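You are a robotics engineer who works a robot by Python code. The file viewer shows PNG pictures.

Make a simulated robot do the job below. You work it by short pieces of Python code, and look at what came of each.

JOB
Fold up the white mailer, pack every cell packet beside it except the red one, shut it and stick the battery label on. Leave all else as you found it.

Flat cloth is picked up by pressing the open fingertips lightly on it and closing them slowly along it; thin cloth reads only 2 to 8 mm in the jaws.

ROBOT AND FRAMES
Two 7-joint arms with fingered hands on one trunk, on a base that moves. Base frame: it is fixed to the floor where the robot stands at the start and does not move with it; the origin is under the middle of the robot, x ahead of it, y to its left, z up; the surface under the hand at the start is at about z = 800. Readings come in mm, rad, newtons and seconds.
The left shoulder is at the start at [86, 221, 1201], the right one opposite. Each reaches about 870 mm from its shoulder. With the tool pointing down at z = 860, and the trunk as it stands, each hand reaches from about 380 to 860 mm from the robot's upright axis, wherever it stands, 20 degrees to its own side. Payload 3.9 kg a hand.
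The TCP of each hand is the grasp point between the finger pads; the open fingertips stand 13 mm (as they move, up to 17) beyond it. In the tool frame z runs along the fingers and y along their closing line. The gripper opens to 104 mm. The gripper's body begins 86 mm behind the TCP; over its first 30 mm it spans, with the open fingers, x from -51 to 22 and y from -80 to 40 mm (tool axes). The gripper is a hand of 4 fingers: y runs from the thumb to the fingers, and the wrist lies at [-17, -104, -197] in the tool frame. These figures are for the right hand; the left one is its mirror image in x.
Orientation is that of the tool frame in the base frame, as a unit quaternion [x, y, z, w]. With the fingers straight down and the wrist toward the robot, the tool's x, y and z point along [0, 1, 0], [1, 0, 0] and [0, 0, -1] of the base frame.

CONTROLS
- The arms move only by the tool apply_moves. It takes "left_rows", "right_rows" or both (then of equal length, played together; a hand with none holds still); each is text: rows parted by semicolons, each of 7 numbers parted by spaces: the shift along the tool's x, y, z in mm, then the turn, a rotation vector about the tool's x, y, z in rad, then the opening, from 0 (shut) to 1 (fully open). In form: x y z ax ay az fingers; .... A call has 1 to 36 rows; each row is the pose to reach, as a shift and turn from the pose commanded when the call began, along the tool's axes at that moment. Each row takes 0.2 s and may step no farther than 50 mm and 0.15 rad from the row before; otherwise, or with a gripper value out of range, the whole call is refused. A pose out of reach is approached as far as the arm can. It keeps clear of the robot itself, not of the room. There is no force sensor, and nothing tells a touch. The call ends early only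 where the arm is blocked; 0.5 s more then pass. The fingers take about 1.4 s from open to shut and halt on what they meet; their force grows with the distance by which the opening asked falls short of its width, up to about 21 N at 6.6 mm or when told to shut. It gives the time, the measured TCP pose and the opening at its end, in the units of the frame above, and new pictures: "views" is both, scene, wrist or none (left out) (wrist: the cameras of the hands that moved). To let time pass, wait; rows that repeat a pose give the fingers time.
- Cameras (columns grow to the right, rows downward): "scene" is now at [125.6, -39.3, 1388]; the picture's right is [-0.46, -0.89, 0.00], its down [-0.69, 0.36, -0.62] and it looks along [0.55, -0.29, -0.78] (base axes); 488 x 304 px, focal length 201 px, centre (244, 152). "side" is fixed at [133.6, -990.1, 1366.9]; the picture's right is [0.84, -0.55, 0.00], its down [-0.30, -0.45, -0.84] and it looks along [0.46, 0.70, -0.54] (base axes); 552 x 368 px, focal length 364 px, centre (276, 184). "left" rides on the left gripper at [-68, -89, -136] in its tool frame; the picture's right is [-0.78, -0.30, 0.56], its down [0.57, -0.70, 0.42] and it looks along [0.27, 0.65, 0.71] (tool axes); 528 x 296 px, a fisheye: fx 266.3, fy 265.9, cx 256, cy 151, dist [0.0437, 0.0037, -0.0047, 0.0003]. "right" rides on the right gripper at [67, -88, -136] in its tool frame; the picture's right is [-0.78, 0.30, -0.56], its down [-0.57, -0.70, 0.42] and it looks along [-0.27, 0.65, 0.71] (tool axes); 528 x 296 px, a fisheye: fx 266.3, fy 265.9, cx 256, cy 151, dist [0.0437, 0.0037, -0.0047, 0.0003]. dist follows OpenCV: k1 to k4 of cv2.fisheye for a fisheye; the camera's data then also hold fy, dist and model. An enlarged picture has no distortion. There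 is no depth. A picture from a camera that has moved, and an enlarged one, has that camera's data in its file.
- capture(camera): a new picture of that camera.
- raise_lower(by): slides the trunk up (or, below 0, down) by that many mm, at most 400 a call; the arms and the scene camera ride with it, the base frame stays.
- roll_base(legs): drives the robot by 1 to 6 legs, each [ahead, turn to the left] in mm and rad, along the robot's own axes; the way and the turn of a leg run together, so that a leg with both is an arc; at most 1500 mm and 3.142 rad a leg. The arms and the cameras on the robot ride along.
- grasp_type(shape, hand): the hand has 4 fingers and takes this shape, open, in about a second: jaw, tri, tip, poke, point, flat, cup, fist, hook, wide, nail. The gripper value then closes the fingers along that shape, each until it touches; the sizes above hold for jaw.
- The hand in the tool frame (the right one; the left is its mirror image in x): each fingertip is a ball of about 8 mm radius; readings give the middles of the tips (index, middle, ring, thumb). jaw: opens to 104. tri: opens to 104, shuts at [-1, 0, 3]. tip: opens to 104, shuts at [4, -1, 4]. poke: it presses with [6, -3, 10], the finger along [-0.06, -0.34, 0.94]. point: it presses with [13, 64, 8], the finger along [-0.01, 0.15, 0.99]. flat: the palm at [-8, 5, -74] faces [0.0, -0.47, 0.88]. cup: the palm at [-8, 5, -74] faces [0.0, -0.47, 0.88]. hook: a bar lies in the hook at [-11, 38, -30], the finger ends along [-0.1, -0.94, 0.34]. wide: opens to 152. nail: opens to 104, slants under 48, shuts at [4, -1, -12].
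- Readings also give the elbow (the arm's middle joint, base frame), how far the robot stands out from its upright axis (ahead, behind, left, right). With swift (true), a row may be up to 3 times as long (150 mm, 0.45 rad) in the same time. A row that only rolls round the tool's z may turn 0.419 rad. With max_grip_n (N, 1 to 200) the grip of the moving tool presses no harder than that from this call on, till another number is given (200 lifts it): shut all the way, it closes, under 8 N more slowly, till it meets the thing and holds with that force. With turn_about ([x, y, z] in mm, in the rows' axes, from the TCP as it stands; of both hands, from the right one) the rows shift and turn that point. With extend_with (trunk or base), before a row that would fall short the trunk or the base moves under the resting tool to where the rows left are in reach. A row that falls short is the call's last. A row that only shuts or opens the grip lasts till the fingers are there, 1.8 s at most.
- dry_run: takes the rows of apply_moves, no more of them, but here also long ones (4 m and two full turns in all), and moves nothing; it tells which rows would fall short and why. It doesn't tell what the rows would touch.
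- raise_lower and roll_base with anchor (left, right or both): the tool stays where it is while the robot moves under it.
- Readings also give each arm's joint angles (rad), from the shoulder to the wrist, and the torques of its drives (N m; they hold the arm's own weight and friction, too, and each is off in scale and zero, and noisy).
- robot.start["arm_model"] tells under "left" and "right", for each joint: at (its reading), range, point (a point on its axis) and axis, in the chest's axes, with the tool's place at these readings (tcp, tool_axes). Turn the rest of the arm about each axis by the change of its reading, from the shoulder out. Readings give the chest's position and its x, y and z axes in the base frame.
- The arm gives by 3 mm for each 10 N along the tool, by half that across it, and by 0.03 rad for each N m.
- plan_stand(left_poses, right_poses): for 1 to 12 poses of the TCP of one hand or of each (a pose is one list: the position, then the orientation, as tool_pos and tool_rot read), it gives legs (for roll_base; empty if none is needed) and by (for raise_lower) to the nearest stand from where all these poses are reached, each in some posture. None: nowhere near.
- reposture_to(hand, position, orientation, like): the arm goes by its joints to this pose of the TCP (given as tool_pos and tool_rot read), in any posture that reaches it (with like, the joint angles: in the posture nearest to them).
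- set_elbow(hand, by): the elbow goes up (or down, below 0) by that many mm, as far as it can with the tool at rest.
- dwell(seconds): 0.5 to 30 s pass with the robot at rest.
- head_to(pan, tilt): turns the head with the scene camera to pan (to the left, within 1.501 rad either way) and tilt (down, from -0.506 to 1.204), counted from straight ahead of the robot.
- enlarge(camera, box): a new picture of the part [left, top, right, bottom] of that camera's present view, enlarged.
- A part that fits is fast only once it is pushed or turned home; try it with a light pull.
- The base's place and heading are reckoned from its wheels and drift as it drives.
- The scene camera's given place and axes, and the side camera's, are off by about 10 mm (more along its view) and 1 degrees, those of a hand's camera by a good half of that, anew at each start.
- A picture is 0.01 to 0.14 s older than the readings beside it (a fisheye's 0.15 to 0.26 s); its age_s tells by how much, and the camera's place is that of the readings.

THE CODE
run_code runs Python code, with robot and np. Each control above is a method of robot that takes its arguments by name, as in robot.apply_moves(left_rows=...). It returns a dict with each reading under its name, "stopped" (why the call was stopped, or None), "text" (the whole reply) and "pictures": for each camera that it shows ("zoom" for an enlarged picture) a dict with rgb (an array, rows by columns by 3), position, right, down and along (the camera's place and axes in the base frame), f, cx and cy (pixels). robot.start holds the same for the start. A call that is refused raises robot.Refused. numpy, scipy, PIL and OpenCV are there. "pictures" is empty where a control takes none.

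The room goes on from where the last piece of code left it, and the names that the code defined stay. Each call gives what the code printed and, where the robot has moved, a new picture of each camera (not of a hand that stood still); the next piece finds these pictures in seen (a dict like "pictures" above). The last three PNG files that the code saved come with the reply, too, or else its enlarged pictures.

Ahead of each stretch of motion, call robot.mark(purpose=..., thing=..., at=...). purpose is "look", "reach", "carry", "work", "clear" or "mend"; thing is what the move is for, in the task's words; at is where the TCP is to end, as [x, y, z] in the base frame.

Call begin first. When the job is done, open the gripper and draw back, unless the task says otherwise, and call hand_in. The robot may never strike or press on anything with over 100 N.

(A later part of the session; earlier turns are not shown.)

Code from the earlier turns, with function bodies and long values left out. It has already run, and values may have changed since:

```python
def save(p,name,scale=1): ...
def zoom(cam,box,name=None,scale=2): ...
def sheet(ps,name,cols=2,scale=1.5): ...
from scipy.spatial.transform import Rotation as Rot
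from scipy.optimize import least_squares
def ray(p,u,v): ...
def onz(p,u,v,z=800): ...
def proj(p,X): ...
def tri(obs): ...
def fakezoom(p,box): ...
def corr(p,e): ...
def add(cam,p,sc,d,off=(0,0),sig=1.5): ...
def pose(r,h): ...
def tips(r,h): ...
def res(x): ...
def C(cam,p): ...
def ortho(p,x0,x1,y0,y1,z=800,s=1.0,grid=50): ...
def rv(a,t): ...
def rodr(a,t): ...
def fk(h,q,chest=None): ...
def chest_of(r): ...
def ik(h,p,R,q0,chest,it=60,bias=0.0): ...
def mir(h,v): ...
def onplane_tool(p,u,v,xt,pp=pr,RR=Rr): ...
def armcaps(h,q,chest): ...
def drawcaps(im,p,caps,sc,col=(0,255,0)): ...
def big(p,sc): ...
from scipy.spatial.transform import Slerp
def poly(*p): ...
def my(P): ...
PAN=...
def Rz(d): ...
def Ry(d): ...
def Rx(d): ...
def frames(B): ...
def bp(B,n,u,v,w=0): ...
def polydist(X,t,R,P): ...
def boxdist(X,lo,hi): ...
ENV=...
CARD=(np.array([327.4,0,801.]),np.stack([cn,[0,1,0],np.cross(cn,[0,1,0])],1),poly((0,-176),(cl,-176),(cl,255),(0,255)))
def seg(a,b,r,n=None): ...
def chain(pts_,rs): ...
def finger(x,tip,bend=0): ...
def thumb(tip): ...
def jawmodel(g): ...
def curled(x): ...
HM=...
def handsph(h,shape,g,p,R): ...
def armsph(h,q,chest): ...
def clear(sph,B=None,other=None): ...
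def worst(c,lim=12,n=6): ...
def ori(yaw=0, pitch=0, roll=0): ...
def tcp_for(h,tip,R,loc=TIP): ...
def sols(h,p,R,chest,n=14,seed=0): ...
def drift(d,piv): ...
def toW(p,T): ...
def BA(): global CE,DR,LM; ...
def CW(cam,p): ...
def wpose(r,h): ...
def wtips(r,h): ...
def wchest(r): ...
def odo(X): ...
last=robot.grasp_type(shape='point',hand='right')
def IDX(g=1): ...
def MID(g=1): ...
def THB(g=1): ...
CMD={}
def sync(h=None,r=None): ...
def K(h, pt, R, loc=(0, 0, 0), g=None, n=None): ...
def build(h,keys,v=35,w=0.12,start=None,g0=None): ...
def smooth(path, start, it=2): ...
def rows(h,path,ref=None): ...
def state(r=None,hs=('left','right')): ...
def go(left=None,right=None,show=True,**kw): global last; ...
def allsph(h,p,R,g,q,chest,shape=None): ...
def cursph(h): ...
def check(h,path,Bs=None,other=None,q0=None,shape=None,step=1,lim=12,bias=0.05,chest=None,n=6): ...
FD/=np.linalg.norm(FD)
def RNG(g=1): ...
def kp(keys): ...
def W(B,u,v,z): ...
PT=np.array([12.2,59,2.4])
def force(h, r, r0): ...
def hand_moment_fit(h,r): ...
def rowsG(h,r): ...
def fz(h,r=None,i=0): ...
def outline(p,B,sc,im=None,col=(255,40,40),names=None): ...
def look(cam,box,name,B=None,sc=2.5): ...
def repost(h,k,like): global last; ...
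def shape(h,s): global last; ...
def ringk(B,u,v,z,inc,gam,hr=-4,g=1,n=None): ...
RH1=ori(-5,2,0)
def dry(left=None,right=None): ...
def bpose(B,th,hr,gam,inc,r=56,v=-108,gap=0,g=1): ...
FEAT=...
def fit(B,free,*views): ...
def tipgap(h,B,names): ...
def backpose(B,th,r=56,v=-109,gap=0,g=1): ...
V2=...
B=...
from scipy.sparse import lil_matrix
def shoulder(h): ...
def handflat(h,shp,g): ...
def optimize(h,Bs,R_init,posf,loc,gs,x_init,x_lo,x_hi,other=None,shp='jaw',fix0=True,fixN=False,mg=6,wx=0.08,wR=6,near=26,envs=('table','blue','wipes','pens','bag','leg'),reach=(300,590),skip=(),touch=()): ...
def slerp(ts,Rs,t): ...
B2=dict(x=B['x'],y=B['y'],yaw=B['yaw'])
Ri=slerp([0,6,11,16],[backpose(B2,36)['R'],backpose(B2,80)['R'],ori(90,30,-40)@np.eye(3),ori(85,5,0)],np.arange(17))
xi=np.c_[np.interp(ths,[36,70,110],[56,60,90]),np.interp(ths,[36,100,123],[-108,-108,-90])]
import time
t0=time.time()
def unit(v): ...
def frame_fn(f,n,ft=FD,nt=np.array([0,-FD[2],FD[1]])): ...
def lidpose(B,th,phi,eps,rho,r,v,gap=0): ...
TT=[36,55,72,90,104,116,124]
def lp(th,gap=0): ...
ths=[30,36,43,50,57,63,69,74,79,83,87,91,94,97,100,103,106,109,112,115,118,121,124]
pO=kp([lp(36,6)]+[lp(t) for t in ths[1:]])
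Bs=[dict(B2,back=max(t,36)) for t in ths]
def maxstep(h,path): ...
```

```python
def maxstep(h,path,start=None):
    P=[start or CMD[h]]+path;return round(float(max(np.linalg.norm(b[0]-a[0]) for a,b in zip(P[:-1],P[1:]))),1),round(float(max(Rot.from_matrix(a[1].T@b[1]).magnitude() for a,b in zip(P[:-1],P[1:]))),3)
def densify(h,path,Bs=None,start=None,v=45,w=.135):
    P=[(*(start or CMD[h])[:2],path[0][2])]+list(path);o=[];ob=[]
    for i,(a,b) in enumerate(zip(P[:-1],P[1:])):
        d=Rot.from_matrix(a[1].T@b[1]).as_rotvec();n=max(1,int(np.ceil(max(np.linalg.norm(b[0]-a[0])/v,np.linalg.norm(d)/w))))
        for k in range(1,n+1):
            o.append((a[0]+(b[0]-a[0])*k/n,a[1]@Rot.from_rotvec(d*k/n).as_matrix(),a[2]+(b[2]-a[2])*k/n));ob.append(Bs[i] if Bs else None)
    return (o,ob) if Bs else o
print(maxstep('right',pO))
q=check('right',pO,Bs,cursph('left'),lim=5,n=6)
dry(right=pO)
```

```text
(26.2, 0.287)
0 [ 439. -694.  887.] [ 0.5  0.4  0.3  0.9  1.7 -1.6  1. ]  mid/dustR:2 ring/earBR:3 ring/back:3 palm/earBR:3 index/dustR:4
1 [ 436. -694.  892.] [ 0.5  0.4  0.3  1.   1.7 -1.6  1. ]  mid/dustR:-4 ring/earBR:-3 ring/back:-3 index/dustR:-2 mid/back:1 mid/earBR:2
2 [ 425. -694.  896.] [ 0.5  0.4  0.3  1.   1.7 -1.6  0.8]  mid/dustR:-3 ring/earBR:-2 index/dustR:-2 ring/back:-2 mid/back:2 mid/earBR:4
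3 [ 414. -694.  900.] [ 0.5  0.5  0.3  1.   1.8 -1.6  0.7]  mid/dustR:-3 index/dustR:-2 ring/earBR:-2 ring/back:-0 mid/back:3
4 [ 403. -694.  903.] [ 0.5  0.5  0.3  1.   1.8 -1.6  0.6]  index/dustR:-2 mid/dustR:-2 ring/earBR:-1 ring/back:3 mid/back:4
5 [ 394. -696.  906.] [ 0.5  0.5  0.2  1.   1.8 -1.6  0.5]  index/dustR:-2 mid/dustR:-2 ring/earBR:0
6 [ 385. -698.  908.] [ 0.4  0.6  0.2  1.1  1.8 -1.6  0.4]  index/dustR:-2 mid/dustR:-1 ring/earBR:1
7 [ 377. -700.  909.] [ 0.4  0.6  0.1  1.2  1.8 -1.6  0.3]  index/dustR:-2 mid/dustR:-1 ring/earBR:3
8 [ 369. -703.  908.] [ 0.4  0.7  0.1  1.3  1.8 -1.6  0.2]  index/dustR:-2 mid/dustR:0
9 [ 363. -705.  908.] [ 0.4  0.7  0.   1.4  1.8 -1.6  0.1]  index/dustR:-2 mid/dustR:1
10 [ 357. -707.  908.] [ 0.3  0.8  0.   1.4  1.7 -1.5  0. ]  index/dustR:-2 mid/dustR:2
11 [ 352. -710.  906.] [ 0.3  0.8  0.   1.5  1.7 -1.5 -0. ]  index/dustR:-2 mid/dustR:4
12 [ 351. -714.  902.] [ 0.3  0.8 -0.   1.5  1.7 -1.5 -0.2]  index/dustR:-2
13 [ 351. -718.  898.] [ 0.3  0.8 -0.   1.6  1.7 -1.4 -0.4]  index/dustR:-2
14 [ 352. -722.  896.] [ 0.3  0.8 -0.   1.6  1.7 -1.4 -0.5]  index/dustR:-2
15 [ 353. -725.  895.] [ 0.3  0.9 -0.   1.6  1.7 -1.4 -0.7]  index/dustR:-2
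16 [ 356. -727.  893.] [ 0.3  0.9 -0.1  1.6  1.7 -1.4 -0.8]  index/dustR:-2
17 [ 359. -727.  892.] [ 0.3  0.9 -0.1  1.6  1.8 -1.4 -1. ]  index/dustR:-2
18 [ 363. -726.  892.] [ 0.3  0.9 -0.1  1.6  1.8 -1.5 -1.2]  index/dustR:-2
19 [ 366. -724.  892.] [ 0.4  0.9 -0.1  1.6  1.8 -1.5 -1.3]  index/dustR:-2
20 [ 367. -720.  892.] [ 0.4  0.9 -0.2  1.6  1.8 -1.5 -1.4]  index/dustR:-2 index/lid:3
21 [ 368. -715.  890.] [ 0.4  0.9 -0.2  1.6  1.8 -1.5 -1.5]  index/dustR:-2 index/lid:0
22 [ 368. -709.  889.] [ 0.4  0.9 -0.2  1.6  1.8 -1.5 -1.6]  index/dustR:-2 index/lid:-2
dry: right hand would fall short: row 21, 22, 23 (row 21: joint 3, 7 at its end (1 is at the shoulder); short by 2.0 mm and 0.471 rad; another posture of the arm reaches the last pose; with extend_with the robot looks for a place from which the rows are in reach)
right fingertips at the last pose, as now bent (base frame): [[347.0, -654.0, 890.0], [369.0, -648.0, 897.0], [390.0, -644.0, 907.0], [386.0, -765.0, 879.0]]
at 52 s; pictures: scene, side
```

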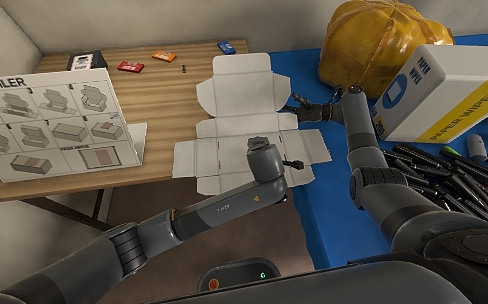

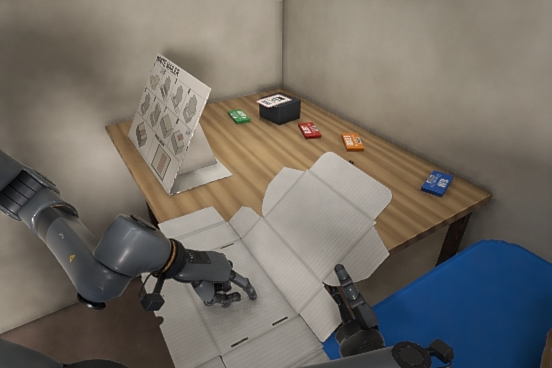

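```python
def lp(th,gap=0):
    I=lambda a:np.interp(th,TT,a)
    return lidpose(B2,th,I([-12,-4,14,38,52,56,56]),I([2,2,4,7,10,17,24]),I([0,2,4,14,44,60,58]),I([102,104,106,108,108,104,98]),I([-122,-121,-122,-124,-124,-116,-104]),gap)
ths=[30,37,44,51,58,64,70,75,80,85,89,93,97,101,105,109,113,117,120,123]
pO=kp([lp(36,7)]+[lp(t) for t in ths[1:]]);Bs=[dict(B2,back=max(t,36)) for t in ths]
pO,Bs=densify('right',pO,Bs)
q=check('right',pO,Bs,cursph('left'),lim=5,n=6,step=3)
ok=dry(right=pO)
if not ok: dry(right=pO[:16])
else:
    robot.mark(purpose="work",thing="white mailer's back wall",at=odo(pO[-1][0]))
    go(right=pO);state(hs=('left',))
    V2=look('side',[130,100,410,368],'b.png',dict(B2,back=123),3)
```

```text
0 [ 455. -690.  879.] [ 0.5  0.4  0.3  0.9  1.6 -1.5  1.1]  palm/earBR:1
3 [ 433. -694.  890.] [ 0.5  0.4  0.3  0.9  1.7 -1.6  0.9]  index/dustR:-2 mid/dustR:-2 ring/earBR:-1 ring/back:-1 mid/back:2 palm/earBR:3
6 [ 417. -694.  897.] [ 0.5  0.5  0.3  0.9  1.8 -1.6  0.7]  mid/dustR:3 ring/earBR:4 index/dustR:4 ring/back:4
9 [ 401. -695.  902.] [ 0.4  0.5  0.2  1.   1.8 -1.6  0.5]  index/dustR:-2 mid/dustR:-1 ring/earBR:1 ring/back:4 mid/back:5
12 [ 388. -698.  906.] [ 0.4  0.6  0.1  1.1  1.8 -1.6  0.4]  index/dustR:3 mid/dustR:3
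15 [ 375. -701.  908.] [ 0.4  0.7  0.1  1.2  1.8 -1.6  0.2]  index/dustR:-2 mid/dustR:-0 ring/earBR:4
18 [ 364. -705.  908.] [ 0.4  0.7 -0.   1.3  1.8 -1.5  0.1]  index/dustR:2
21 [ 352. -710.  906.] [ 0.3  0.8 -0.   1.5  1.8 -1.4 -0.1]  index/dustR:1
24 [ 349. -717.  900.] [ 0.3  0.9 -0.1  1.6  1.8 -1.4 -0.3]  index/dustR:-2
27 [ 348. -723.  896.] [ 0.3  0.9 -0.1  1.6  1.8 -1.4 -0.6]  index/dustR:1
30 [ 347. -723.  889.] [ 0.3  0.9 -0.1  1.7  1.7 -1.4 -0.9]  index/dustR:-2
33 [ 341. -711.  879.] [ 0.2  1.  -0.1  1.7  1.7 -1.3 -1. ]  index/dustR:-2 index/lid:-2
dry: every row is in reach
right tcp [ 341.2 -710.6  880.4] err [0.5 0.5 1. ] rot err [ 0.3 -0.2  0. ] w 101.8 q [ 0.23  0.57  0.13  1.75  1.39 -1.66 -0.98] el [-13.9, -805.8, 968.1] 
   tips [[347.1, -651.2, 890.0], [368.9, -657.5, 888.2], [391.2, -666.2, 889.9], [323.3, -766.7, 866.7]] loc [[11.9, 59.3, 3.1], [-10.9, 59.4, 3.8], [-34.6, 58.1, 0.5], [0.3, -60.4, 1.5]] tau [9.14, 6.98, 3.95, 7.47, 0.44, 0.07, 0.06]
chest z 1193.8 clock 59.0 stopped None
left tcp [ 282.4 -571.3  806.6] err [ 0.9 -2.1  4.8] rot err [-0.5 -0.8 -0.2] w 0.0 q [ 0.5   0.1  -1.19  1.64 -0.17 -1.48  1.27] el [50.9, -218.9, 943.4] 
   tips [[343.6, -589.5, 809.8], [273.8, -559.4, 862.1], [271.7, -539.2, 867.0], [309.3, -591.6, 834.9]] loc [[-12.6, 62.7, 0.0], [10.7, -6.9, -56.0], [30.6, -10.5, -61.2], [-18.0, 30.0, -26.7]] tau [8.41, -5.79, 3.6, 5.97, -0.38, -0.07, 0.17]
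chest z 1193.8 clock 59.0 stopped None
at 59 s; pictures: scene, right, left, side, b.png
```

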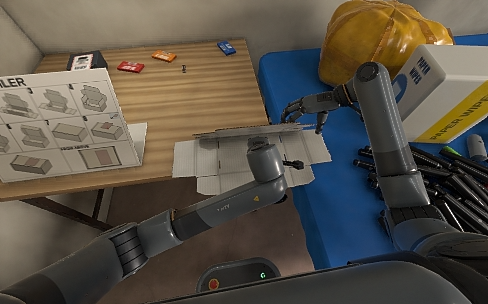

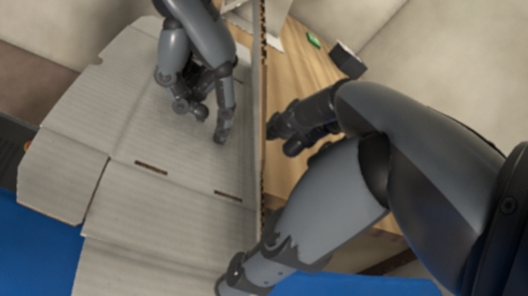

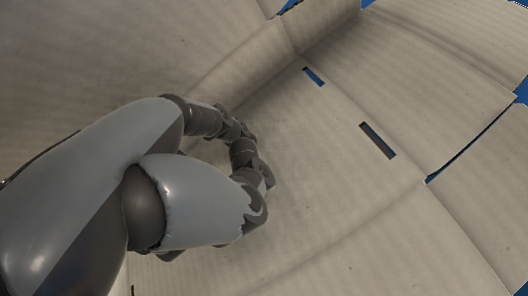

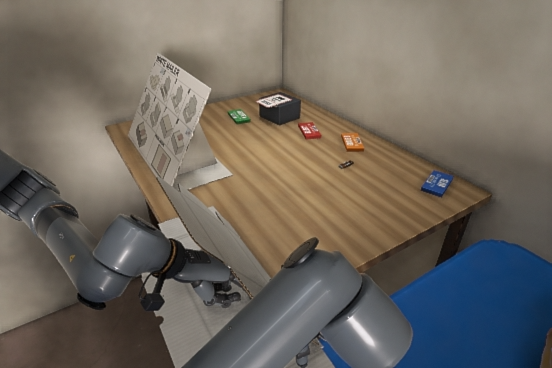

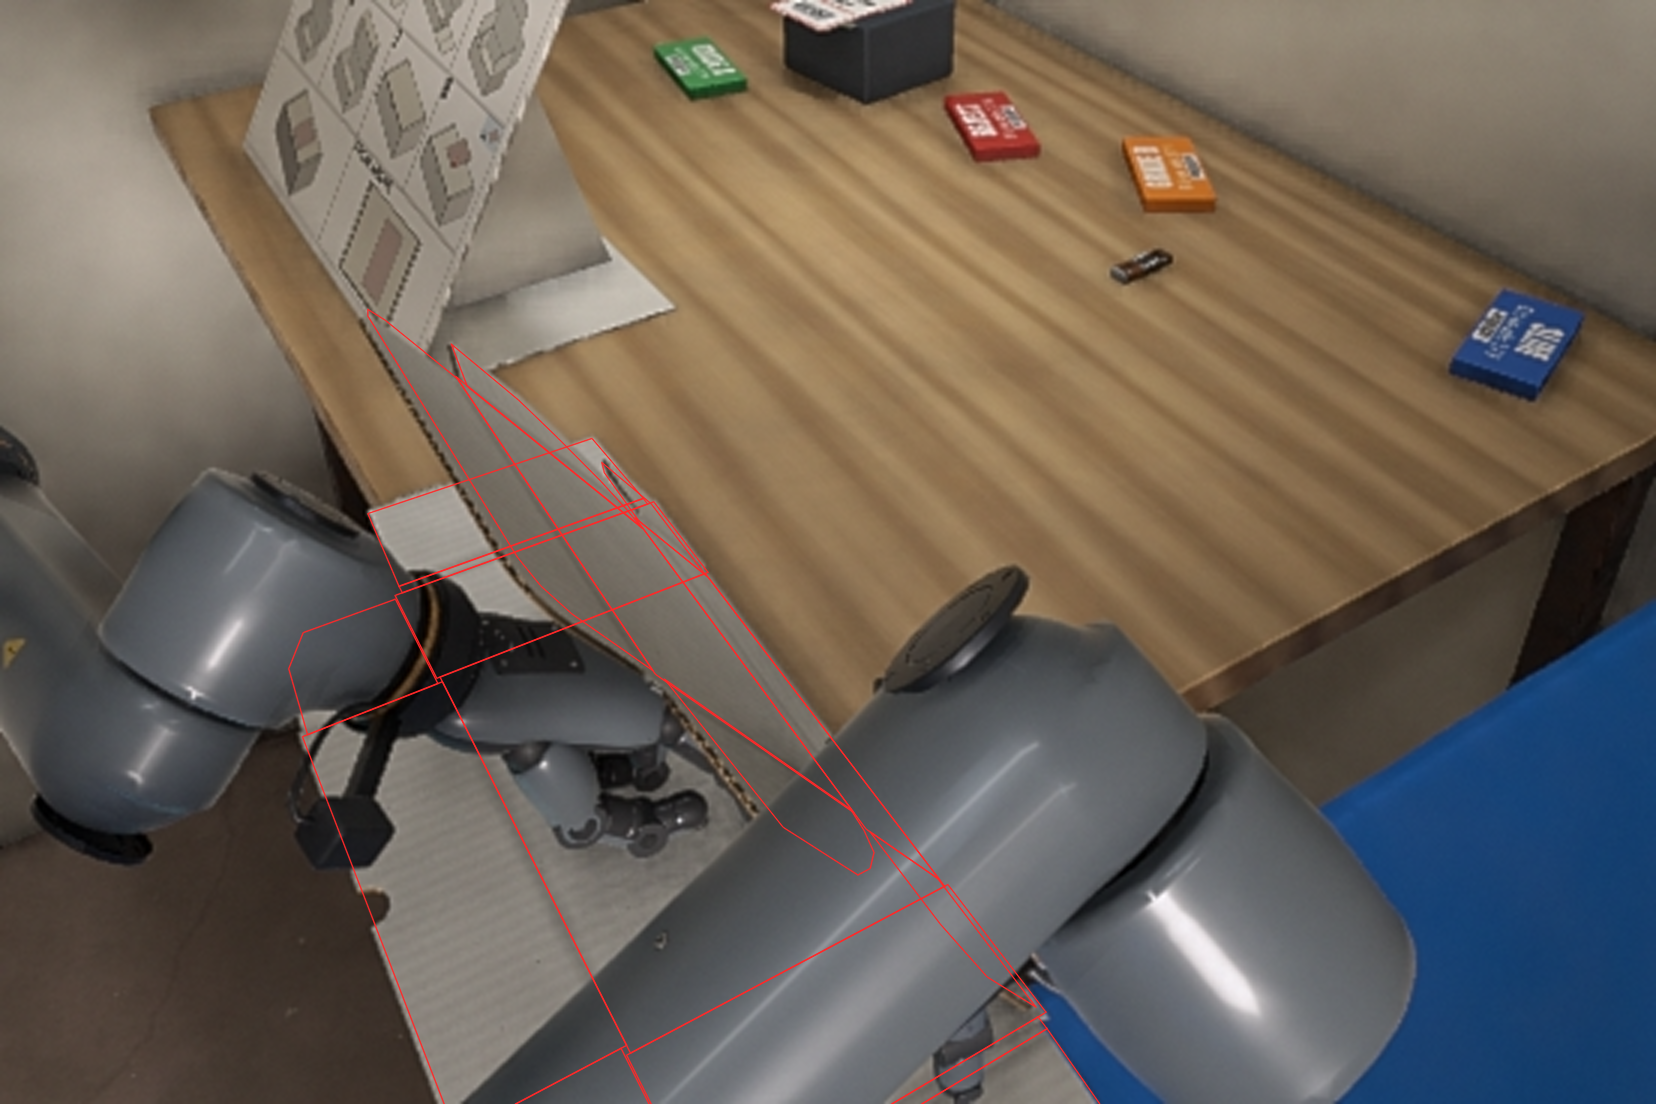

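```python
RH3=ori(-25,0,0)
pL=smooth(build('left',[K('left',W(B2,8,-38,20),RH1,PT,n=2),K('left',W(B2,-5,20,26),ori(-8,0,0),PT),K('left',W(B2,0,228,26),RH3,PT),K('left',W(B2,5,236,10),RH3,PT,n=1)],v=42),CMD['left'],1)
pL+=build('left',[K('left',W(B2,5,236,2.5),RH3,PT,n=2)],start=pL[-1][:2])
q=check('left',pL,dict(B2,back=125),cursph('right'),lim=25,step=2)
oL=allsph('left',*pL[-1],q,wchest(last))
for t in (135,150,165,175): print(t,worst(clear(oL,dict(B2,back=t)),40,8))
if dry(left=pL):
    robot.mark(purpose="reach",thing="white mailer's left side flap (hold down)",at=odo(pL[-1][0]))
    go(left=pL)
    V1=look('scene',[140,80,380,240],'a.png',dict(B2,back=124),3)
```

```text
0 [ 277. -568.  811.] [ 0.5  0.1 -1.2  1.7 -0.2 -1.5  1.3]  index/base:0 index/table:3 palm/lid:9 ring/lid:12 mid/lid:13 index/lid:14
2 [ 267. -535.  824.] [ 0.5  0.2 -1.2  1.8 -0.1 -1.5  1.2]  palm/lid:9 ring/lid:12 index/base:12 mid/lid:13 index/lid:15 index/table:15
4 [ 266. -467.  828.] [ 0.4  0.4 -1.1  2.  -0.  -1.5  1.1]  palm/lid:9 palm/dustL:9 ring/dustL:10 ring/lid:10 mid/lid:13 index/base:15
6 [ 273. -392.  828.] [ 0.3  0.7 -1.   2.2  0.1 -1.3  0.9]  palm/dustL:5 ring/dustL:7 mid/dustL:9 index/dustL:14 index/outL:15 index/base:16
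8 [ 280. -318.  828.] [ 0.2  0.9 -0.8  2.3  0.3 -1.1  0.8]  index/brL:15 index/outL:15 index/inL:15 index/table:18
10 [ 289. -273.  812.] [ 0.1  1.  -0.7  2.2  0.4 -1.   0.7]  index/inL:-1 index/table:2 thumb/inL:23
12 [ 289. -273.  805.] [ 0.1  1.  -0.8  2.2  0.4 -0.9  0.7]  index/inL:-8 index/table:-5 thumb/inL:16 thumb/table:19
135 index/inL:-8 index/table:-5 thumb/inL:16 thumb/table:19 mid/inL:28 index/brL:29 mid/table:30 ring/table:32
150 index/inL:-8 index/table:-5 thumb/inL:16 thumb/table:19 mid/inL:28 index/brL:29 mid/table:30 ring/table:32
165 index/inL:-8 index/table:-5 thumb/inL:16 thumb/table:19 mid/inL:28 index/brL:29 mid/table:30 ring/table:32
175 index/inL:-8 index/table:-5 thumb/inL:16 thumb/table:19 mid/inL:28 index/brL:29 mid/table:30 ring/table:32
dry: every row is in reach
left tcp [ 290.3 -275.6  807.3] err [ 1.1 -2.4  2.4] rot err [-0.2 -0.7 -0.1] w 0.0 q [ 0.12  1.01 -0.75  2.21  0.38 -0.94  0.67] el [-48.0, 26.5, 1027.3] 
   tips [[342.9, -314.3, 809.2], [287.9, -262.8, 863.2], [293.1, -243.2, 868.4], [309.6, -304.5, 834.4]] loc [[-12.8, 64.0, -1.1], [10.7, -6.9, -56.0], [30.6, -10.5, -61.2], [-18.0, 30.0, -26.7]] tau [6.52, 4.08, 5.27, 5.38, -0.66, 0.28, 0.21]
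chest z 1193.3 clock 62.1 stopped None
at 62 s; pictures: scene, left, side, a.png
```

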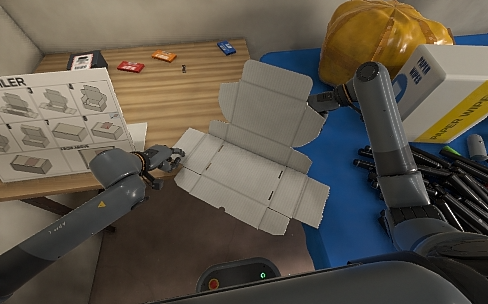

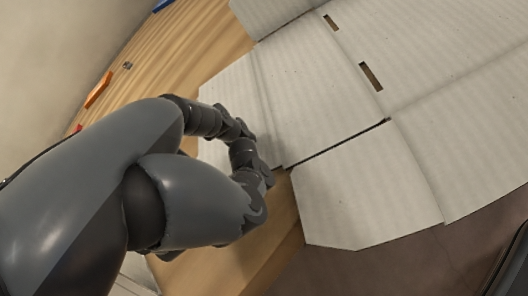

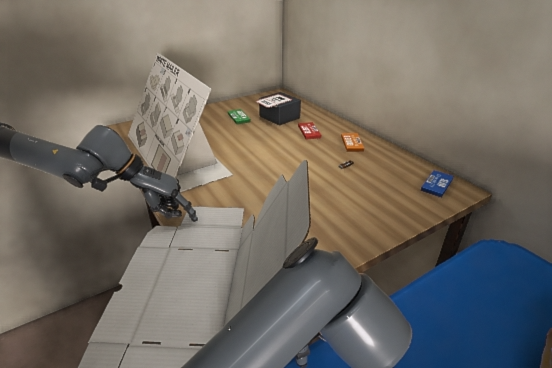

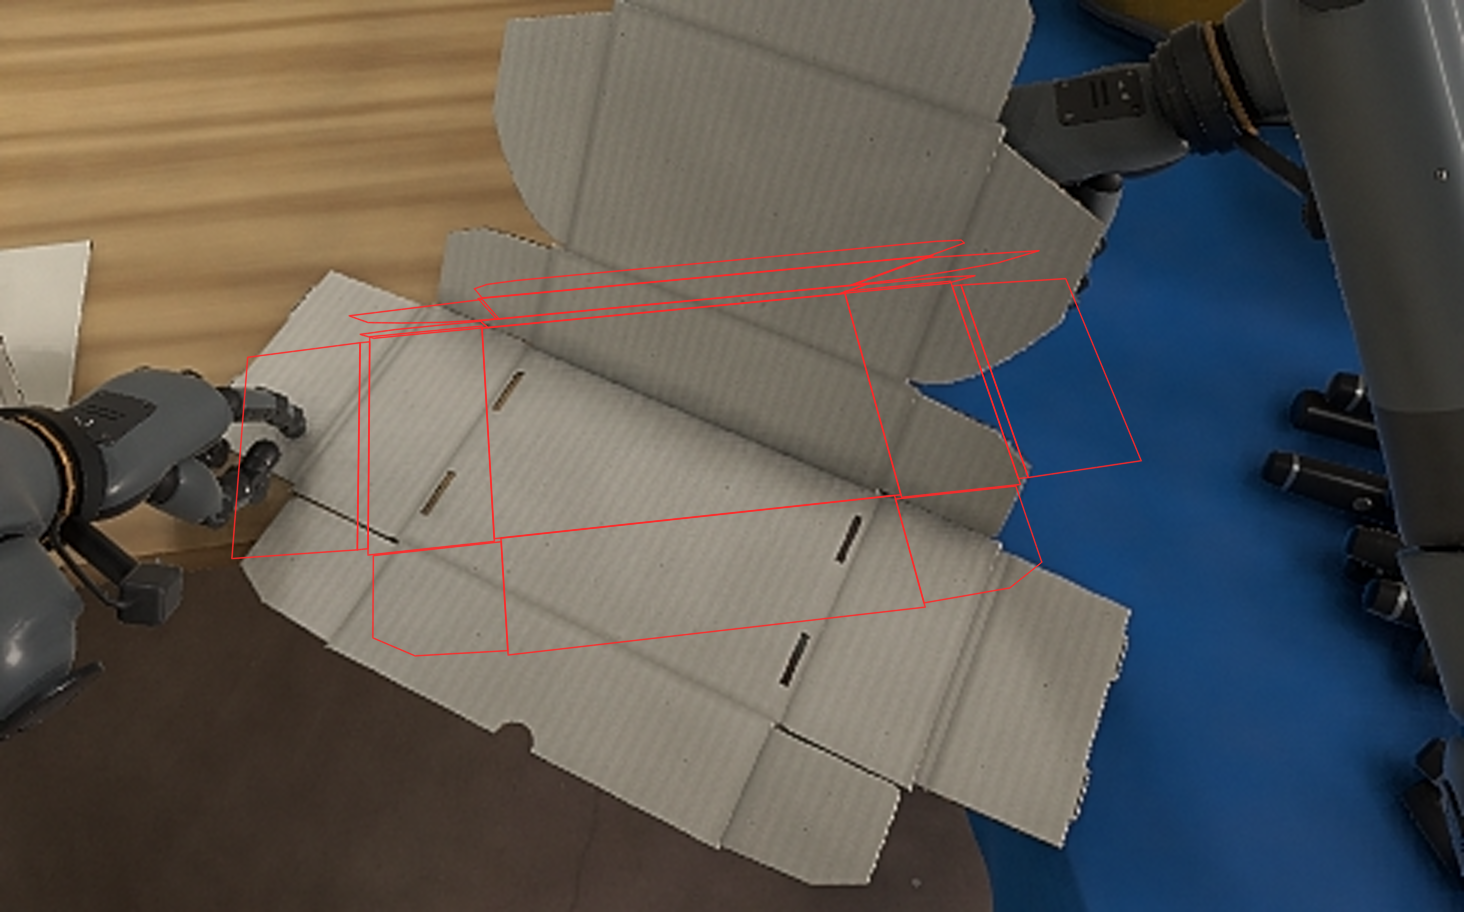

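```python
B=fit(dict(x=250,y=-540,yaw=-30,back=80),['x','y','yaw','z','pitch','roll','back','lid','front'],(V1,{'slotLB1':(521,373),'slotLB0':(497,409),'slotLF1':(453,473),'slotLF0':(424,514),'slotRB1':(858,517),'slotRB0':(839,562),'slotRF1':(806,635),'slotRF0':(784,685),'inLB':(333,270),'inRB':(1131,610),'inRF':(1062,847),'earFL':(240,563),'earFR':(869,882),'frontL':(328,647),'frontR':(720,849),'dustL':(508,19),'dustR':(1106,224),'earBR':(1031,467),'earBL':(448,233),'lidR':(1005,126)})) if False else None
Bg=dict(x=250,y=-540,z=801.5,yaw=-30,back=80,pitch=0,roll=0)
B=fit(Bg,['x','y','yaw','back','lid'],(V1,{'slotLB1':(521,373),'slotLB0':(497,409),'slotLF1':(453,473),'slotLF0':(424,514),'slotRB1':(858,517),'slotRB0':(839,562),'slotRF1':(806,635),'slotRF0':(784,685),'inLB':(333,270),'inRB':(1131,610),'inRF':(1062,847),'earFL':(240,563),'earFR':(869,882),'frontL':(328,647),'frontR':(720,849),'dustL':(508,19),'dustR':(1106,224),'earBR':(1031,467),'earBL':(448,233),'lidR':(1005,126)}))
V2=look('side',[60,120,400,368],'b.png',B,3)
V3=look('right',[0,0,528,296],'c.png',B,2)
tipgap('right',B,['back','lid','dustR'])
t,R=frames(B)['base'];print('left tip in box',(wtips(last,'left')[0]-t)@R)
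for n in ('baseFL','baseFR','baseBL','baseBR','earBR','dustR','inRB','inRF','earFR'): print(n,bp(B,*FEAT[n]).round())
```

```text
{'x': 253.2, 'y': -508.6, 'yaw': -36.0, 'back': 59.4, 'lid': 2.2} rms px 0.9 []
back tip centres to panel [ 53.5  72.2  94.7 109.3]
lid tip centres to panel [ 28.   47.7  67.2 103.3]
dustR tip centres to panel [50.5 69.1 87.6 82.5]
left tip in box [-41.65 209.9    7.7 ]
baseFL [ 260. -369.  802.]
baseFR [ 123. -558.  802.]
baseBL [ 384. -459.  802.]
baseBR [ 246. -648.  802.]
earBR [ 226. -720.  847.]
dustR [ 290. -744.  968.]
inRB [ 154. -765.  802.]
inRF [  41. -682.  802.]
earFR [  40. -584.  802.]
at 62 s; pictures: b.png, c.png
```

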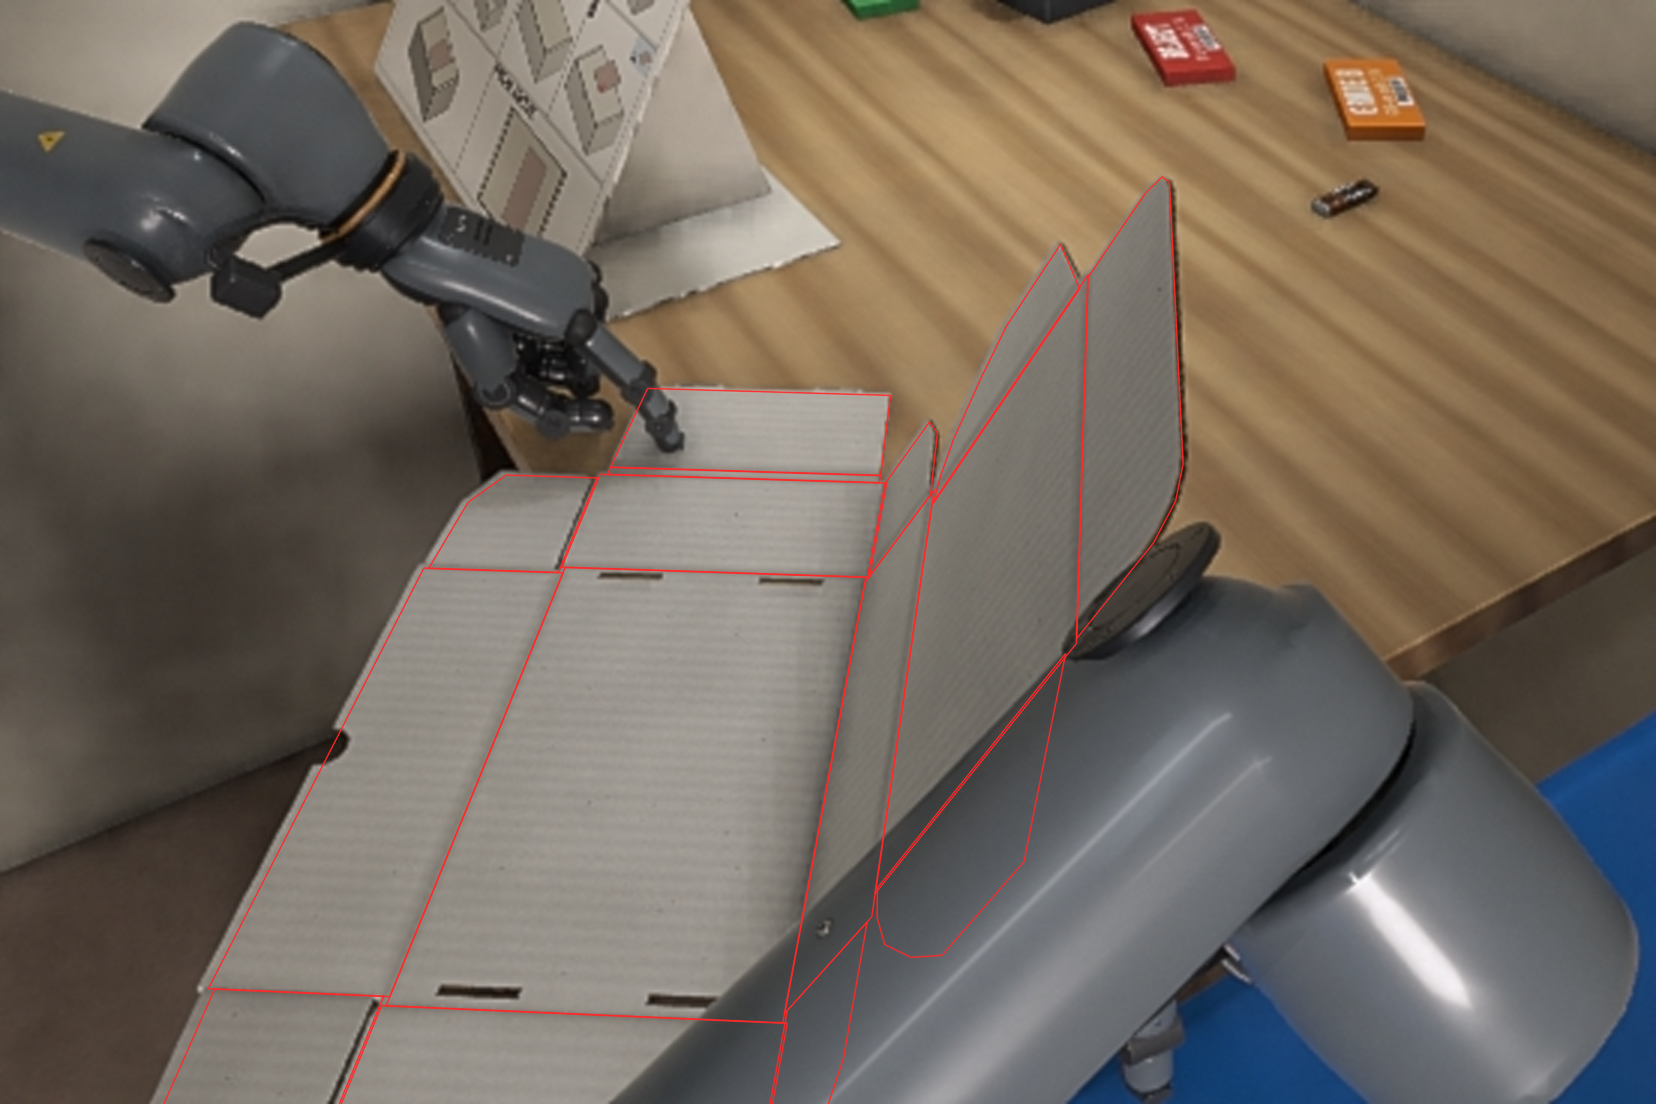

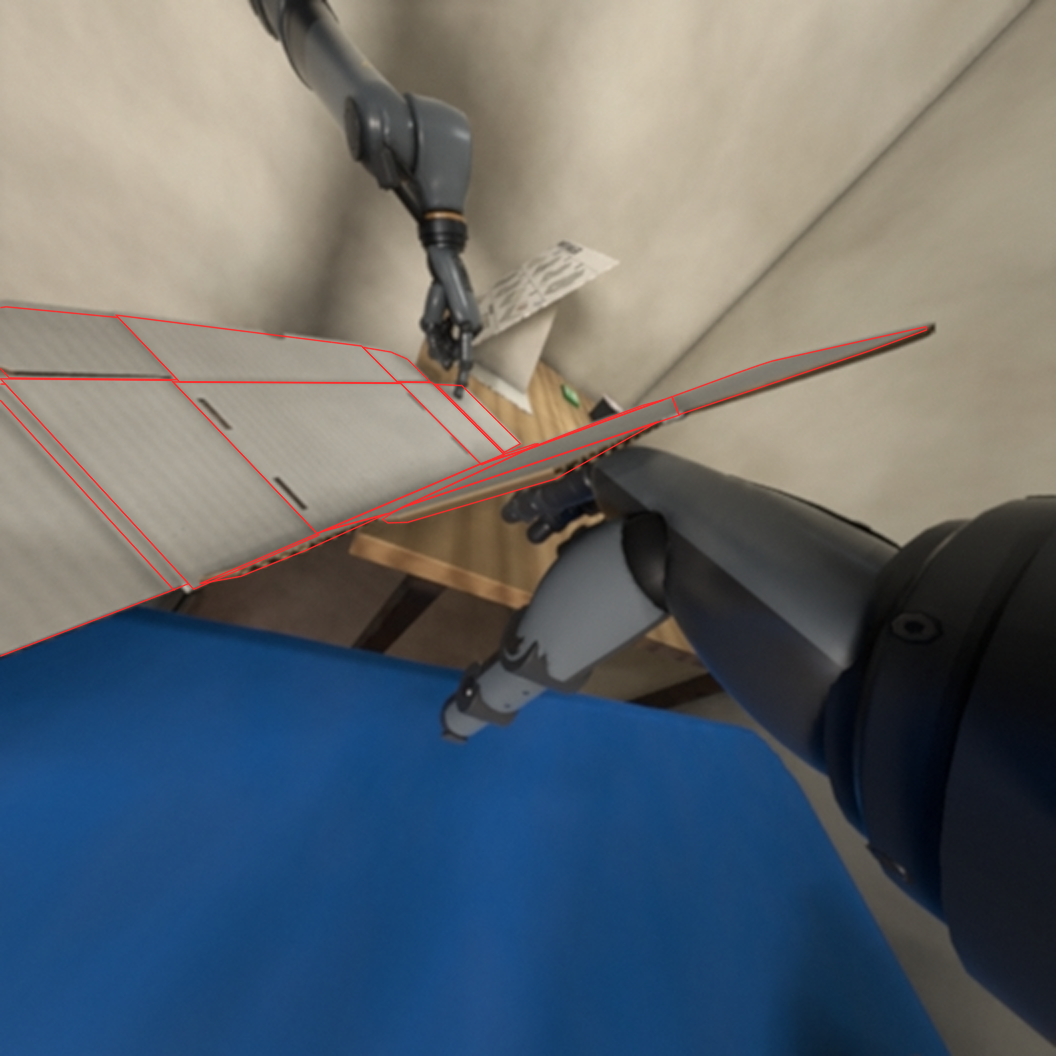

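```python
Bm=dict(x=B['x'],y=B['y'],yaw=B['yaw'],back=59,lid=1)
print('now',worst(clear(cursph('right'),Bm),20,8))
piv=wtips(last,'left')[0][:2]
def swing(B,yaw):
    d=Rz(yaw-B['yaw'])[:2,:2]@(np.array([B['x'],B['y']])-piv)+piv;return dict(B,x=d[0],y=d[1],yaw=yaw)
Bm50=dict(Bm,back=52)
ks=[K('right',[405,-735,872],ori(78,20,0),RNG,g=1) if False else K('right',[400,-740,868],ori(80,20,0),RNG(),g=.7),
K('right',[345,-815,870],ori(72,8,0),RNG(),g=.35),K('right',[250,-815,885],ori(70,5,0),RNG(),g=.1),K('right',[170,-720,870],ori(72,8,0),RNG(0),g=0),
K('right',W(Bm,35,-110,35),ori(70,8,0),RNG(0),g=0),K('right',W(Bm,55,-100,18),ori(70,8,0),RNG(0),g=0,n=2)]
p1=smooth(build('right',ks,v=35),CMD['right'],1)
q=check('right',p1,Bm50,None,lim=22,n=5)
yaws=np.linspace(Bm['yaw'],0,14);Bsw=[swing(dict(Bm,back=55),y) for y in yaws]
p2=kp([K('right',W(b,77,-100,18),ori(70,8,0),RNG(0),g=0) for b in Bsw])
q=check('right',p2,Bsw,None,q0=q,lim=10,n=6,step=3);print(Bsw[-1])
dry(right=p1+p2)
```

```text
now palm/dustR:-6 index/lid:-5 palm/lid:-5 index/dustR:-5 palm/tuck:4 mid/lid:14 index/tuck:15 mid/dustR:16
0 [ 346. -737.  869.] [ 0.2  0.7  0.1  1.6  1.5 -1.6 -1.1]  palm/dustR:-8 index/dustR:-7 index/lid:0 palm/lid:10 mid/dustR:11
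1 [ 351. -763.  858.] [ 0.3  0.7  0.1  1.5  1.6 -1.6 -1.3]  index/dustR:15 palm/dustR:16
2 [ 349. -789.  852.] [ 0.3  0.8  0.1  1.4  1.7 -1.6 -1.4]  
3 [ 335. -813.  853.] [ 0.2  0.9  0.1  1.4  1.7 -1.6 -1.4]  
4 [ 314. -837.  857.] [ 0.1  0.9  0.1  1.5  1.7 -1.5 -1.3]  wrist/wipes:22
5 [ 291. -854.  862.] [ 0.   1.   0.1  1.6  1.8 -1.5 -1.3]  wrist/wipes:18
6 [ 261. -860.  868.] [-0.1  1.1  0.2  1.7  1.8 -1.5 -1.2]  
7 [ 229. -859.  874.] [-0.3  1.1  0.3  1.8  1.8 -1.4 -1.2]  
8 [ 202. -852.  878.] [-0.4  1.1  0.4  1.9  1.8 -1.4 -1.2]  
9 [ 185. -831.  878.] [-0.5  1.   0.4  2.1  1.8 -1.4 -1.2]  
10 [ 174. -803.  876.] [-0.5  1.   0.4  2.1  1.8 -1.3 -1.1]  
11 [ 162. -774.  874.] [-0.6  1.   0.4  2.2  1.8 -1.3 -1.1]  
12 [ 151. -746.  871.] [-0.6  1.   0.4  2.3  1.7 -1.3 -1. ]  
13 [ 145. -719.  868.] [-0.6  0.9  0.3  2.4  1.7 -1.2 -1. ]  
14 [ 151. -693.  860.] [-0.6  1.   0.2  2.4  1.6 -1.2 -0.9]  
15 [ 162. -667.  852.] [-0.5  1.   0.1  2.4  1.5 -1.1 -0.8]  
16 [ 174. -641.  843.] [-0.4  1.  -0.   2.4  1.4 -1.1 -0.8]  
17 [ 186. -622.  834.] [-0.3  1.  -0.2  2.4  1.3 -1.  -0.7]  thumb/outR:19 index/outR:20 mid/outR:20 mid/base:20 index/base:21
18 [ 197. -617.  826.] [-0.3  1.  -0.2  2.3  1.3 -1.  -0.7]  thumb/outR:11 index/base:12 mid/base:12 index/outR:12 thumb/base:13
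19 [ 208. -619.  817.] [-0.2  0.9 -0.2  2.3  1.3 -1.  -0.7]  thumb/outR:2 index/base:3 mid/base:3 thumb/base:3 index/outR:6
0 [ 226. -632.  817.] [-0.2  1.  -0.2  2.2  1.4 -1.  -0.7]  ring/back:-1 thumb/outR:2 index/base:3 mid/base:3 thumb/base:3 index/outR:6
3 [ 273. -641.  817.] [-0.   0.9 -0.3  2.1  1.4 -1.1 -0.8]  ring/back:-1 thumb/outR:2 thumb/base:2 index/base:3 mid/base:3 index/table:6
6 [ 321. -643.  817.] [ 0.2  0.9 -0.3  1.9  1.4 -1.1 -0.8]  ring/back:-1 thumb/base:2 thumb/outR:2 index/base:3 mid/base:3 index/table:6
9 [ 369. -638.  817.] [ 0.3  0.8 -0.4  1.7  1.5 -1.1 -0.8]  ring/back:-1 thumb/base:2 index/base:3 mid/base:3 thumb/outR:4 index/table:6
12 [ 416. -627.  817.] [ 0.5  0.8 -0.5  1.5  1.5 -1.1 -0.9]  ring/back:-1 thumb/base:2 index/base:3 mid/base:3 thumb/table:5 index/table:6
13 [ 431. -621.  817.] [ 0.5  0.7 -0.5  1.5  1.5 -1.1 -0.9]  ring/back:-1 thumb/base:2 index/base:3 mid/base:3 thumb/table:5 index/table:6
{'x': np.float64(384.528456264862), 'y': np.float64(-524.2063916121962), 'yaw': np.float64(0.0), 'back': 55, 'lid': 1}
dry: every row is in reach
at 62 s; pictures: scene, side
```

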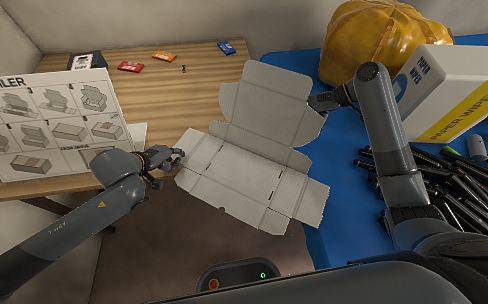

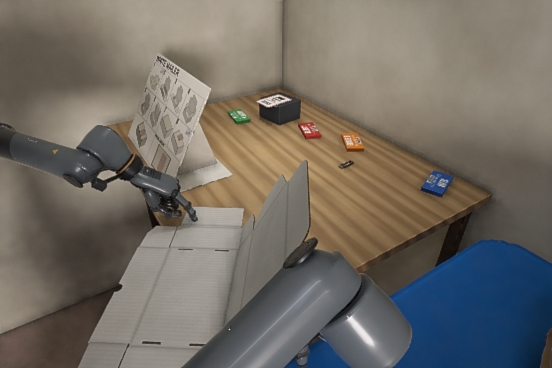

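```python
ks=[K('right',[402,-735,868],ori(80,20,0),RNG(),g=.7),
K('right',[355,-795,868],ori(70,8,0),RNG(),g=.35),K('right',[250,-800,885],ori(68,5,0),RNG(),g=.1),K('right',[178,-725,868],ori(72,8,0),RNG(0),g=0),
K('right',W(Bm,38,-112,38),ori(72,6,0),RNG(0),g=0),K('right',W(Bm,58,-100,20),ori(70,6,0),RNG(0),g=0,n=2)]
p1=smooth(build('right',ks,v=35),CMD['right'],1)
q=check('right',p1,Bm50,None,lim=25,n=3,step=2)
robot.mark(purpose="mend",thing="white mailer (slid and turned)",at=odo(p1[-1][0]))
if dry(right=p1):
    go(right=p1)
    V1=look('scene',[140,40,380,240],'a.png',Bm50,3.5)
    V2=look('side',[60,120,400,368],'b.png',Bm50,3)
```

```text
0 [ 346. -736.  869.] [ 0.2  0.7  0.1  1.6  1.5 -1.6 -1.1]  palm/dustR:-8 index/dustR:-7 index/lid:-0
2 [ 352. -783.  852.] [ 0.3  0.8  0.1  1.4  1.7 -1.6 -1.3]  
4 [ 320. -821.  856.] [ 0.1  0.9  0.1  1.5  1.7 -1.5 -1.3]  
6 [ 275. -839.  865.] [-0.1  1.   0.2  1.8  1.7 -1.4 -1.2]  
8 [ 222. -841.  875.] [-0.3  1.1  0.3  1.9  1.8 -1.4 -1.1]  
10 [ 183. -812.  877.] [-0.5  1.   0.4  2.1  1.8 -1.3 -1.1]  
12 [ 159. -753.  870.] [-0.6  1.   0.4  2.3  1.7 -1.3 -1. ]  
14 [ 157. -697.  860.] [-0.5  1.   0.2  2.4  1.6 -1.2 -0.9]  
16 [ 177. -646.  845.] [-0.4  1.  -0.1  2.4  1.4 -1.1 -0.8]  
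18 [ 199. -620.  828.] [-0.2  1.  -0.2  2.3  1.3 -1.  -0.7]  thumb/outR:14 index/base:14 mid/base:14
19 [ 210. -621.  819.] [-0.2  1.  -0.3  2.3  1.3 -1.  -0.7]  thumb/outR:5 index/base:5 mid/base:5
dry: every row is in reach
right tcp [ 209.3 -620.7  820.5] err [-1.1  0.2  1. ] rot err [0.3 0.3 0.3] w 0.4 q [-0.25  0.47 -0.08  2.29  1.06 -1.45 -0.83] el [-158.0, -781.9, 935.8] 
   tips [[204.6, -614.6, 816.9], [220.3, -621.0, 817.2], [239.0, -627.3, 820.5], [208.9, -624.1, 819.5]] loc [[6.4, 3.7, 4.1], [-10.5, 3.0, 3.6], [-30.2, 3.8, 0.2], [-0.8, -3.4, 0.6]] tau [3.78, 3.63, 3.71, 8.61, -0.1, 0.63, 0.04]
chest z 1192.8 clock 66.6 stopped None
at 67 s; pictures: scene, right, side, a.png, b.png
```

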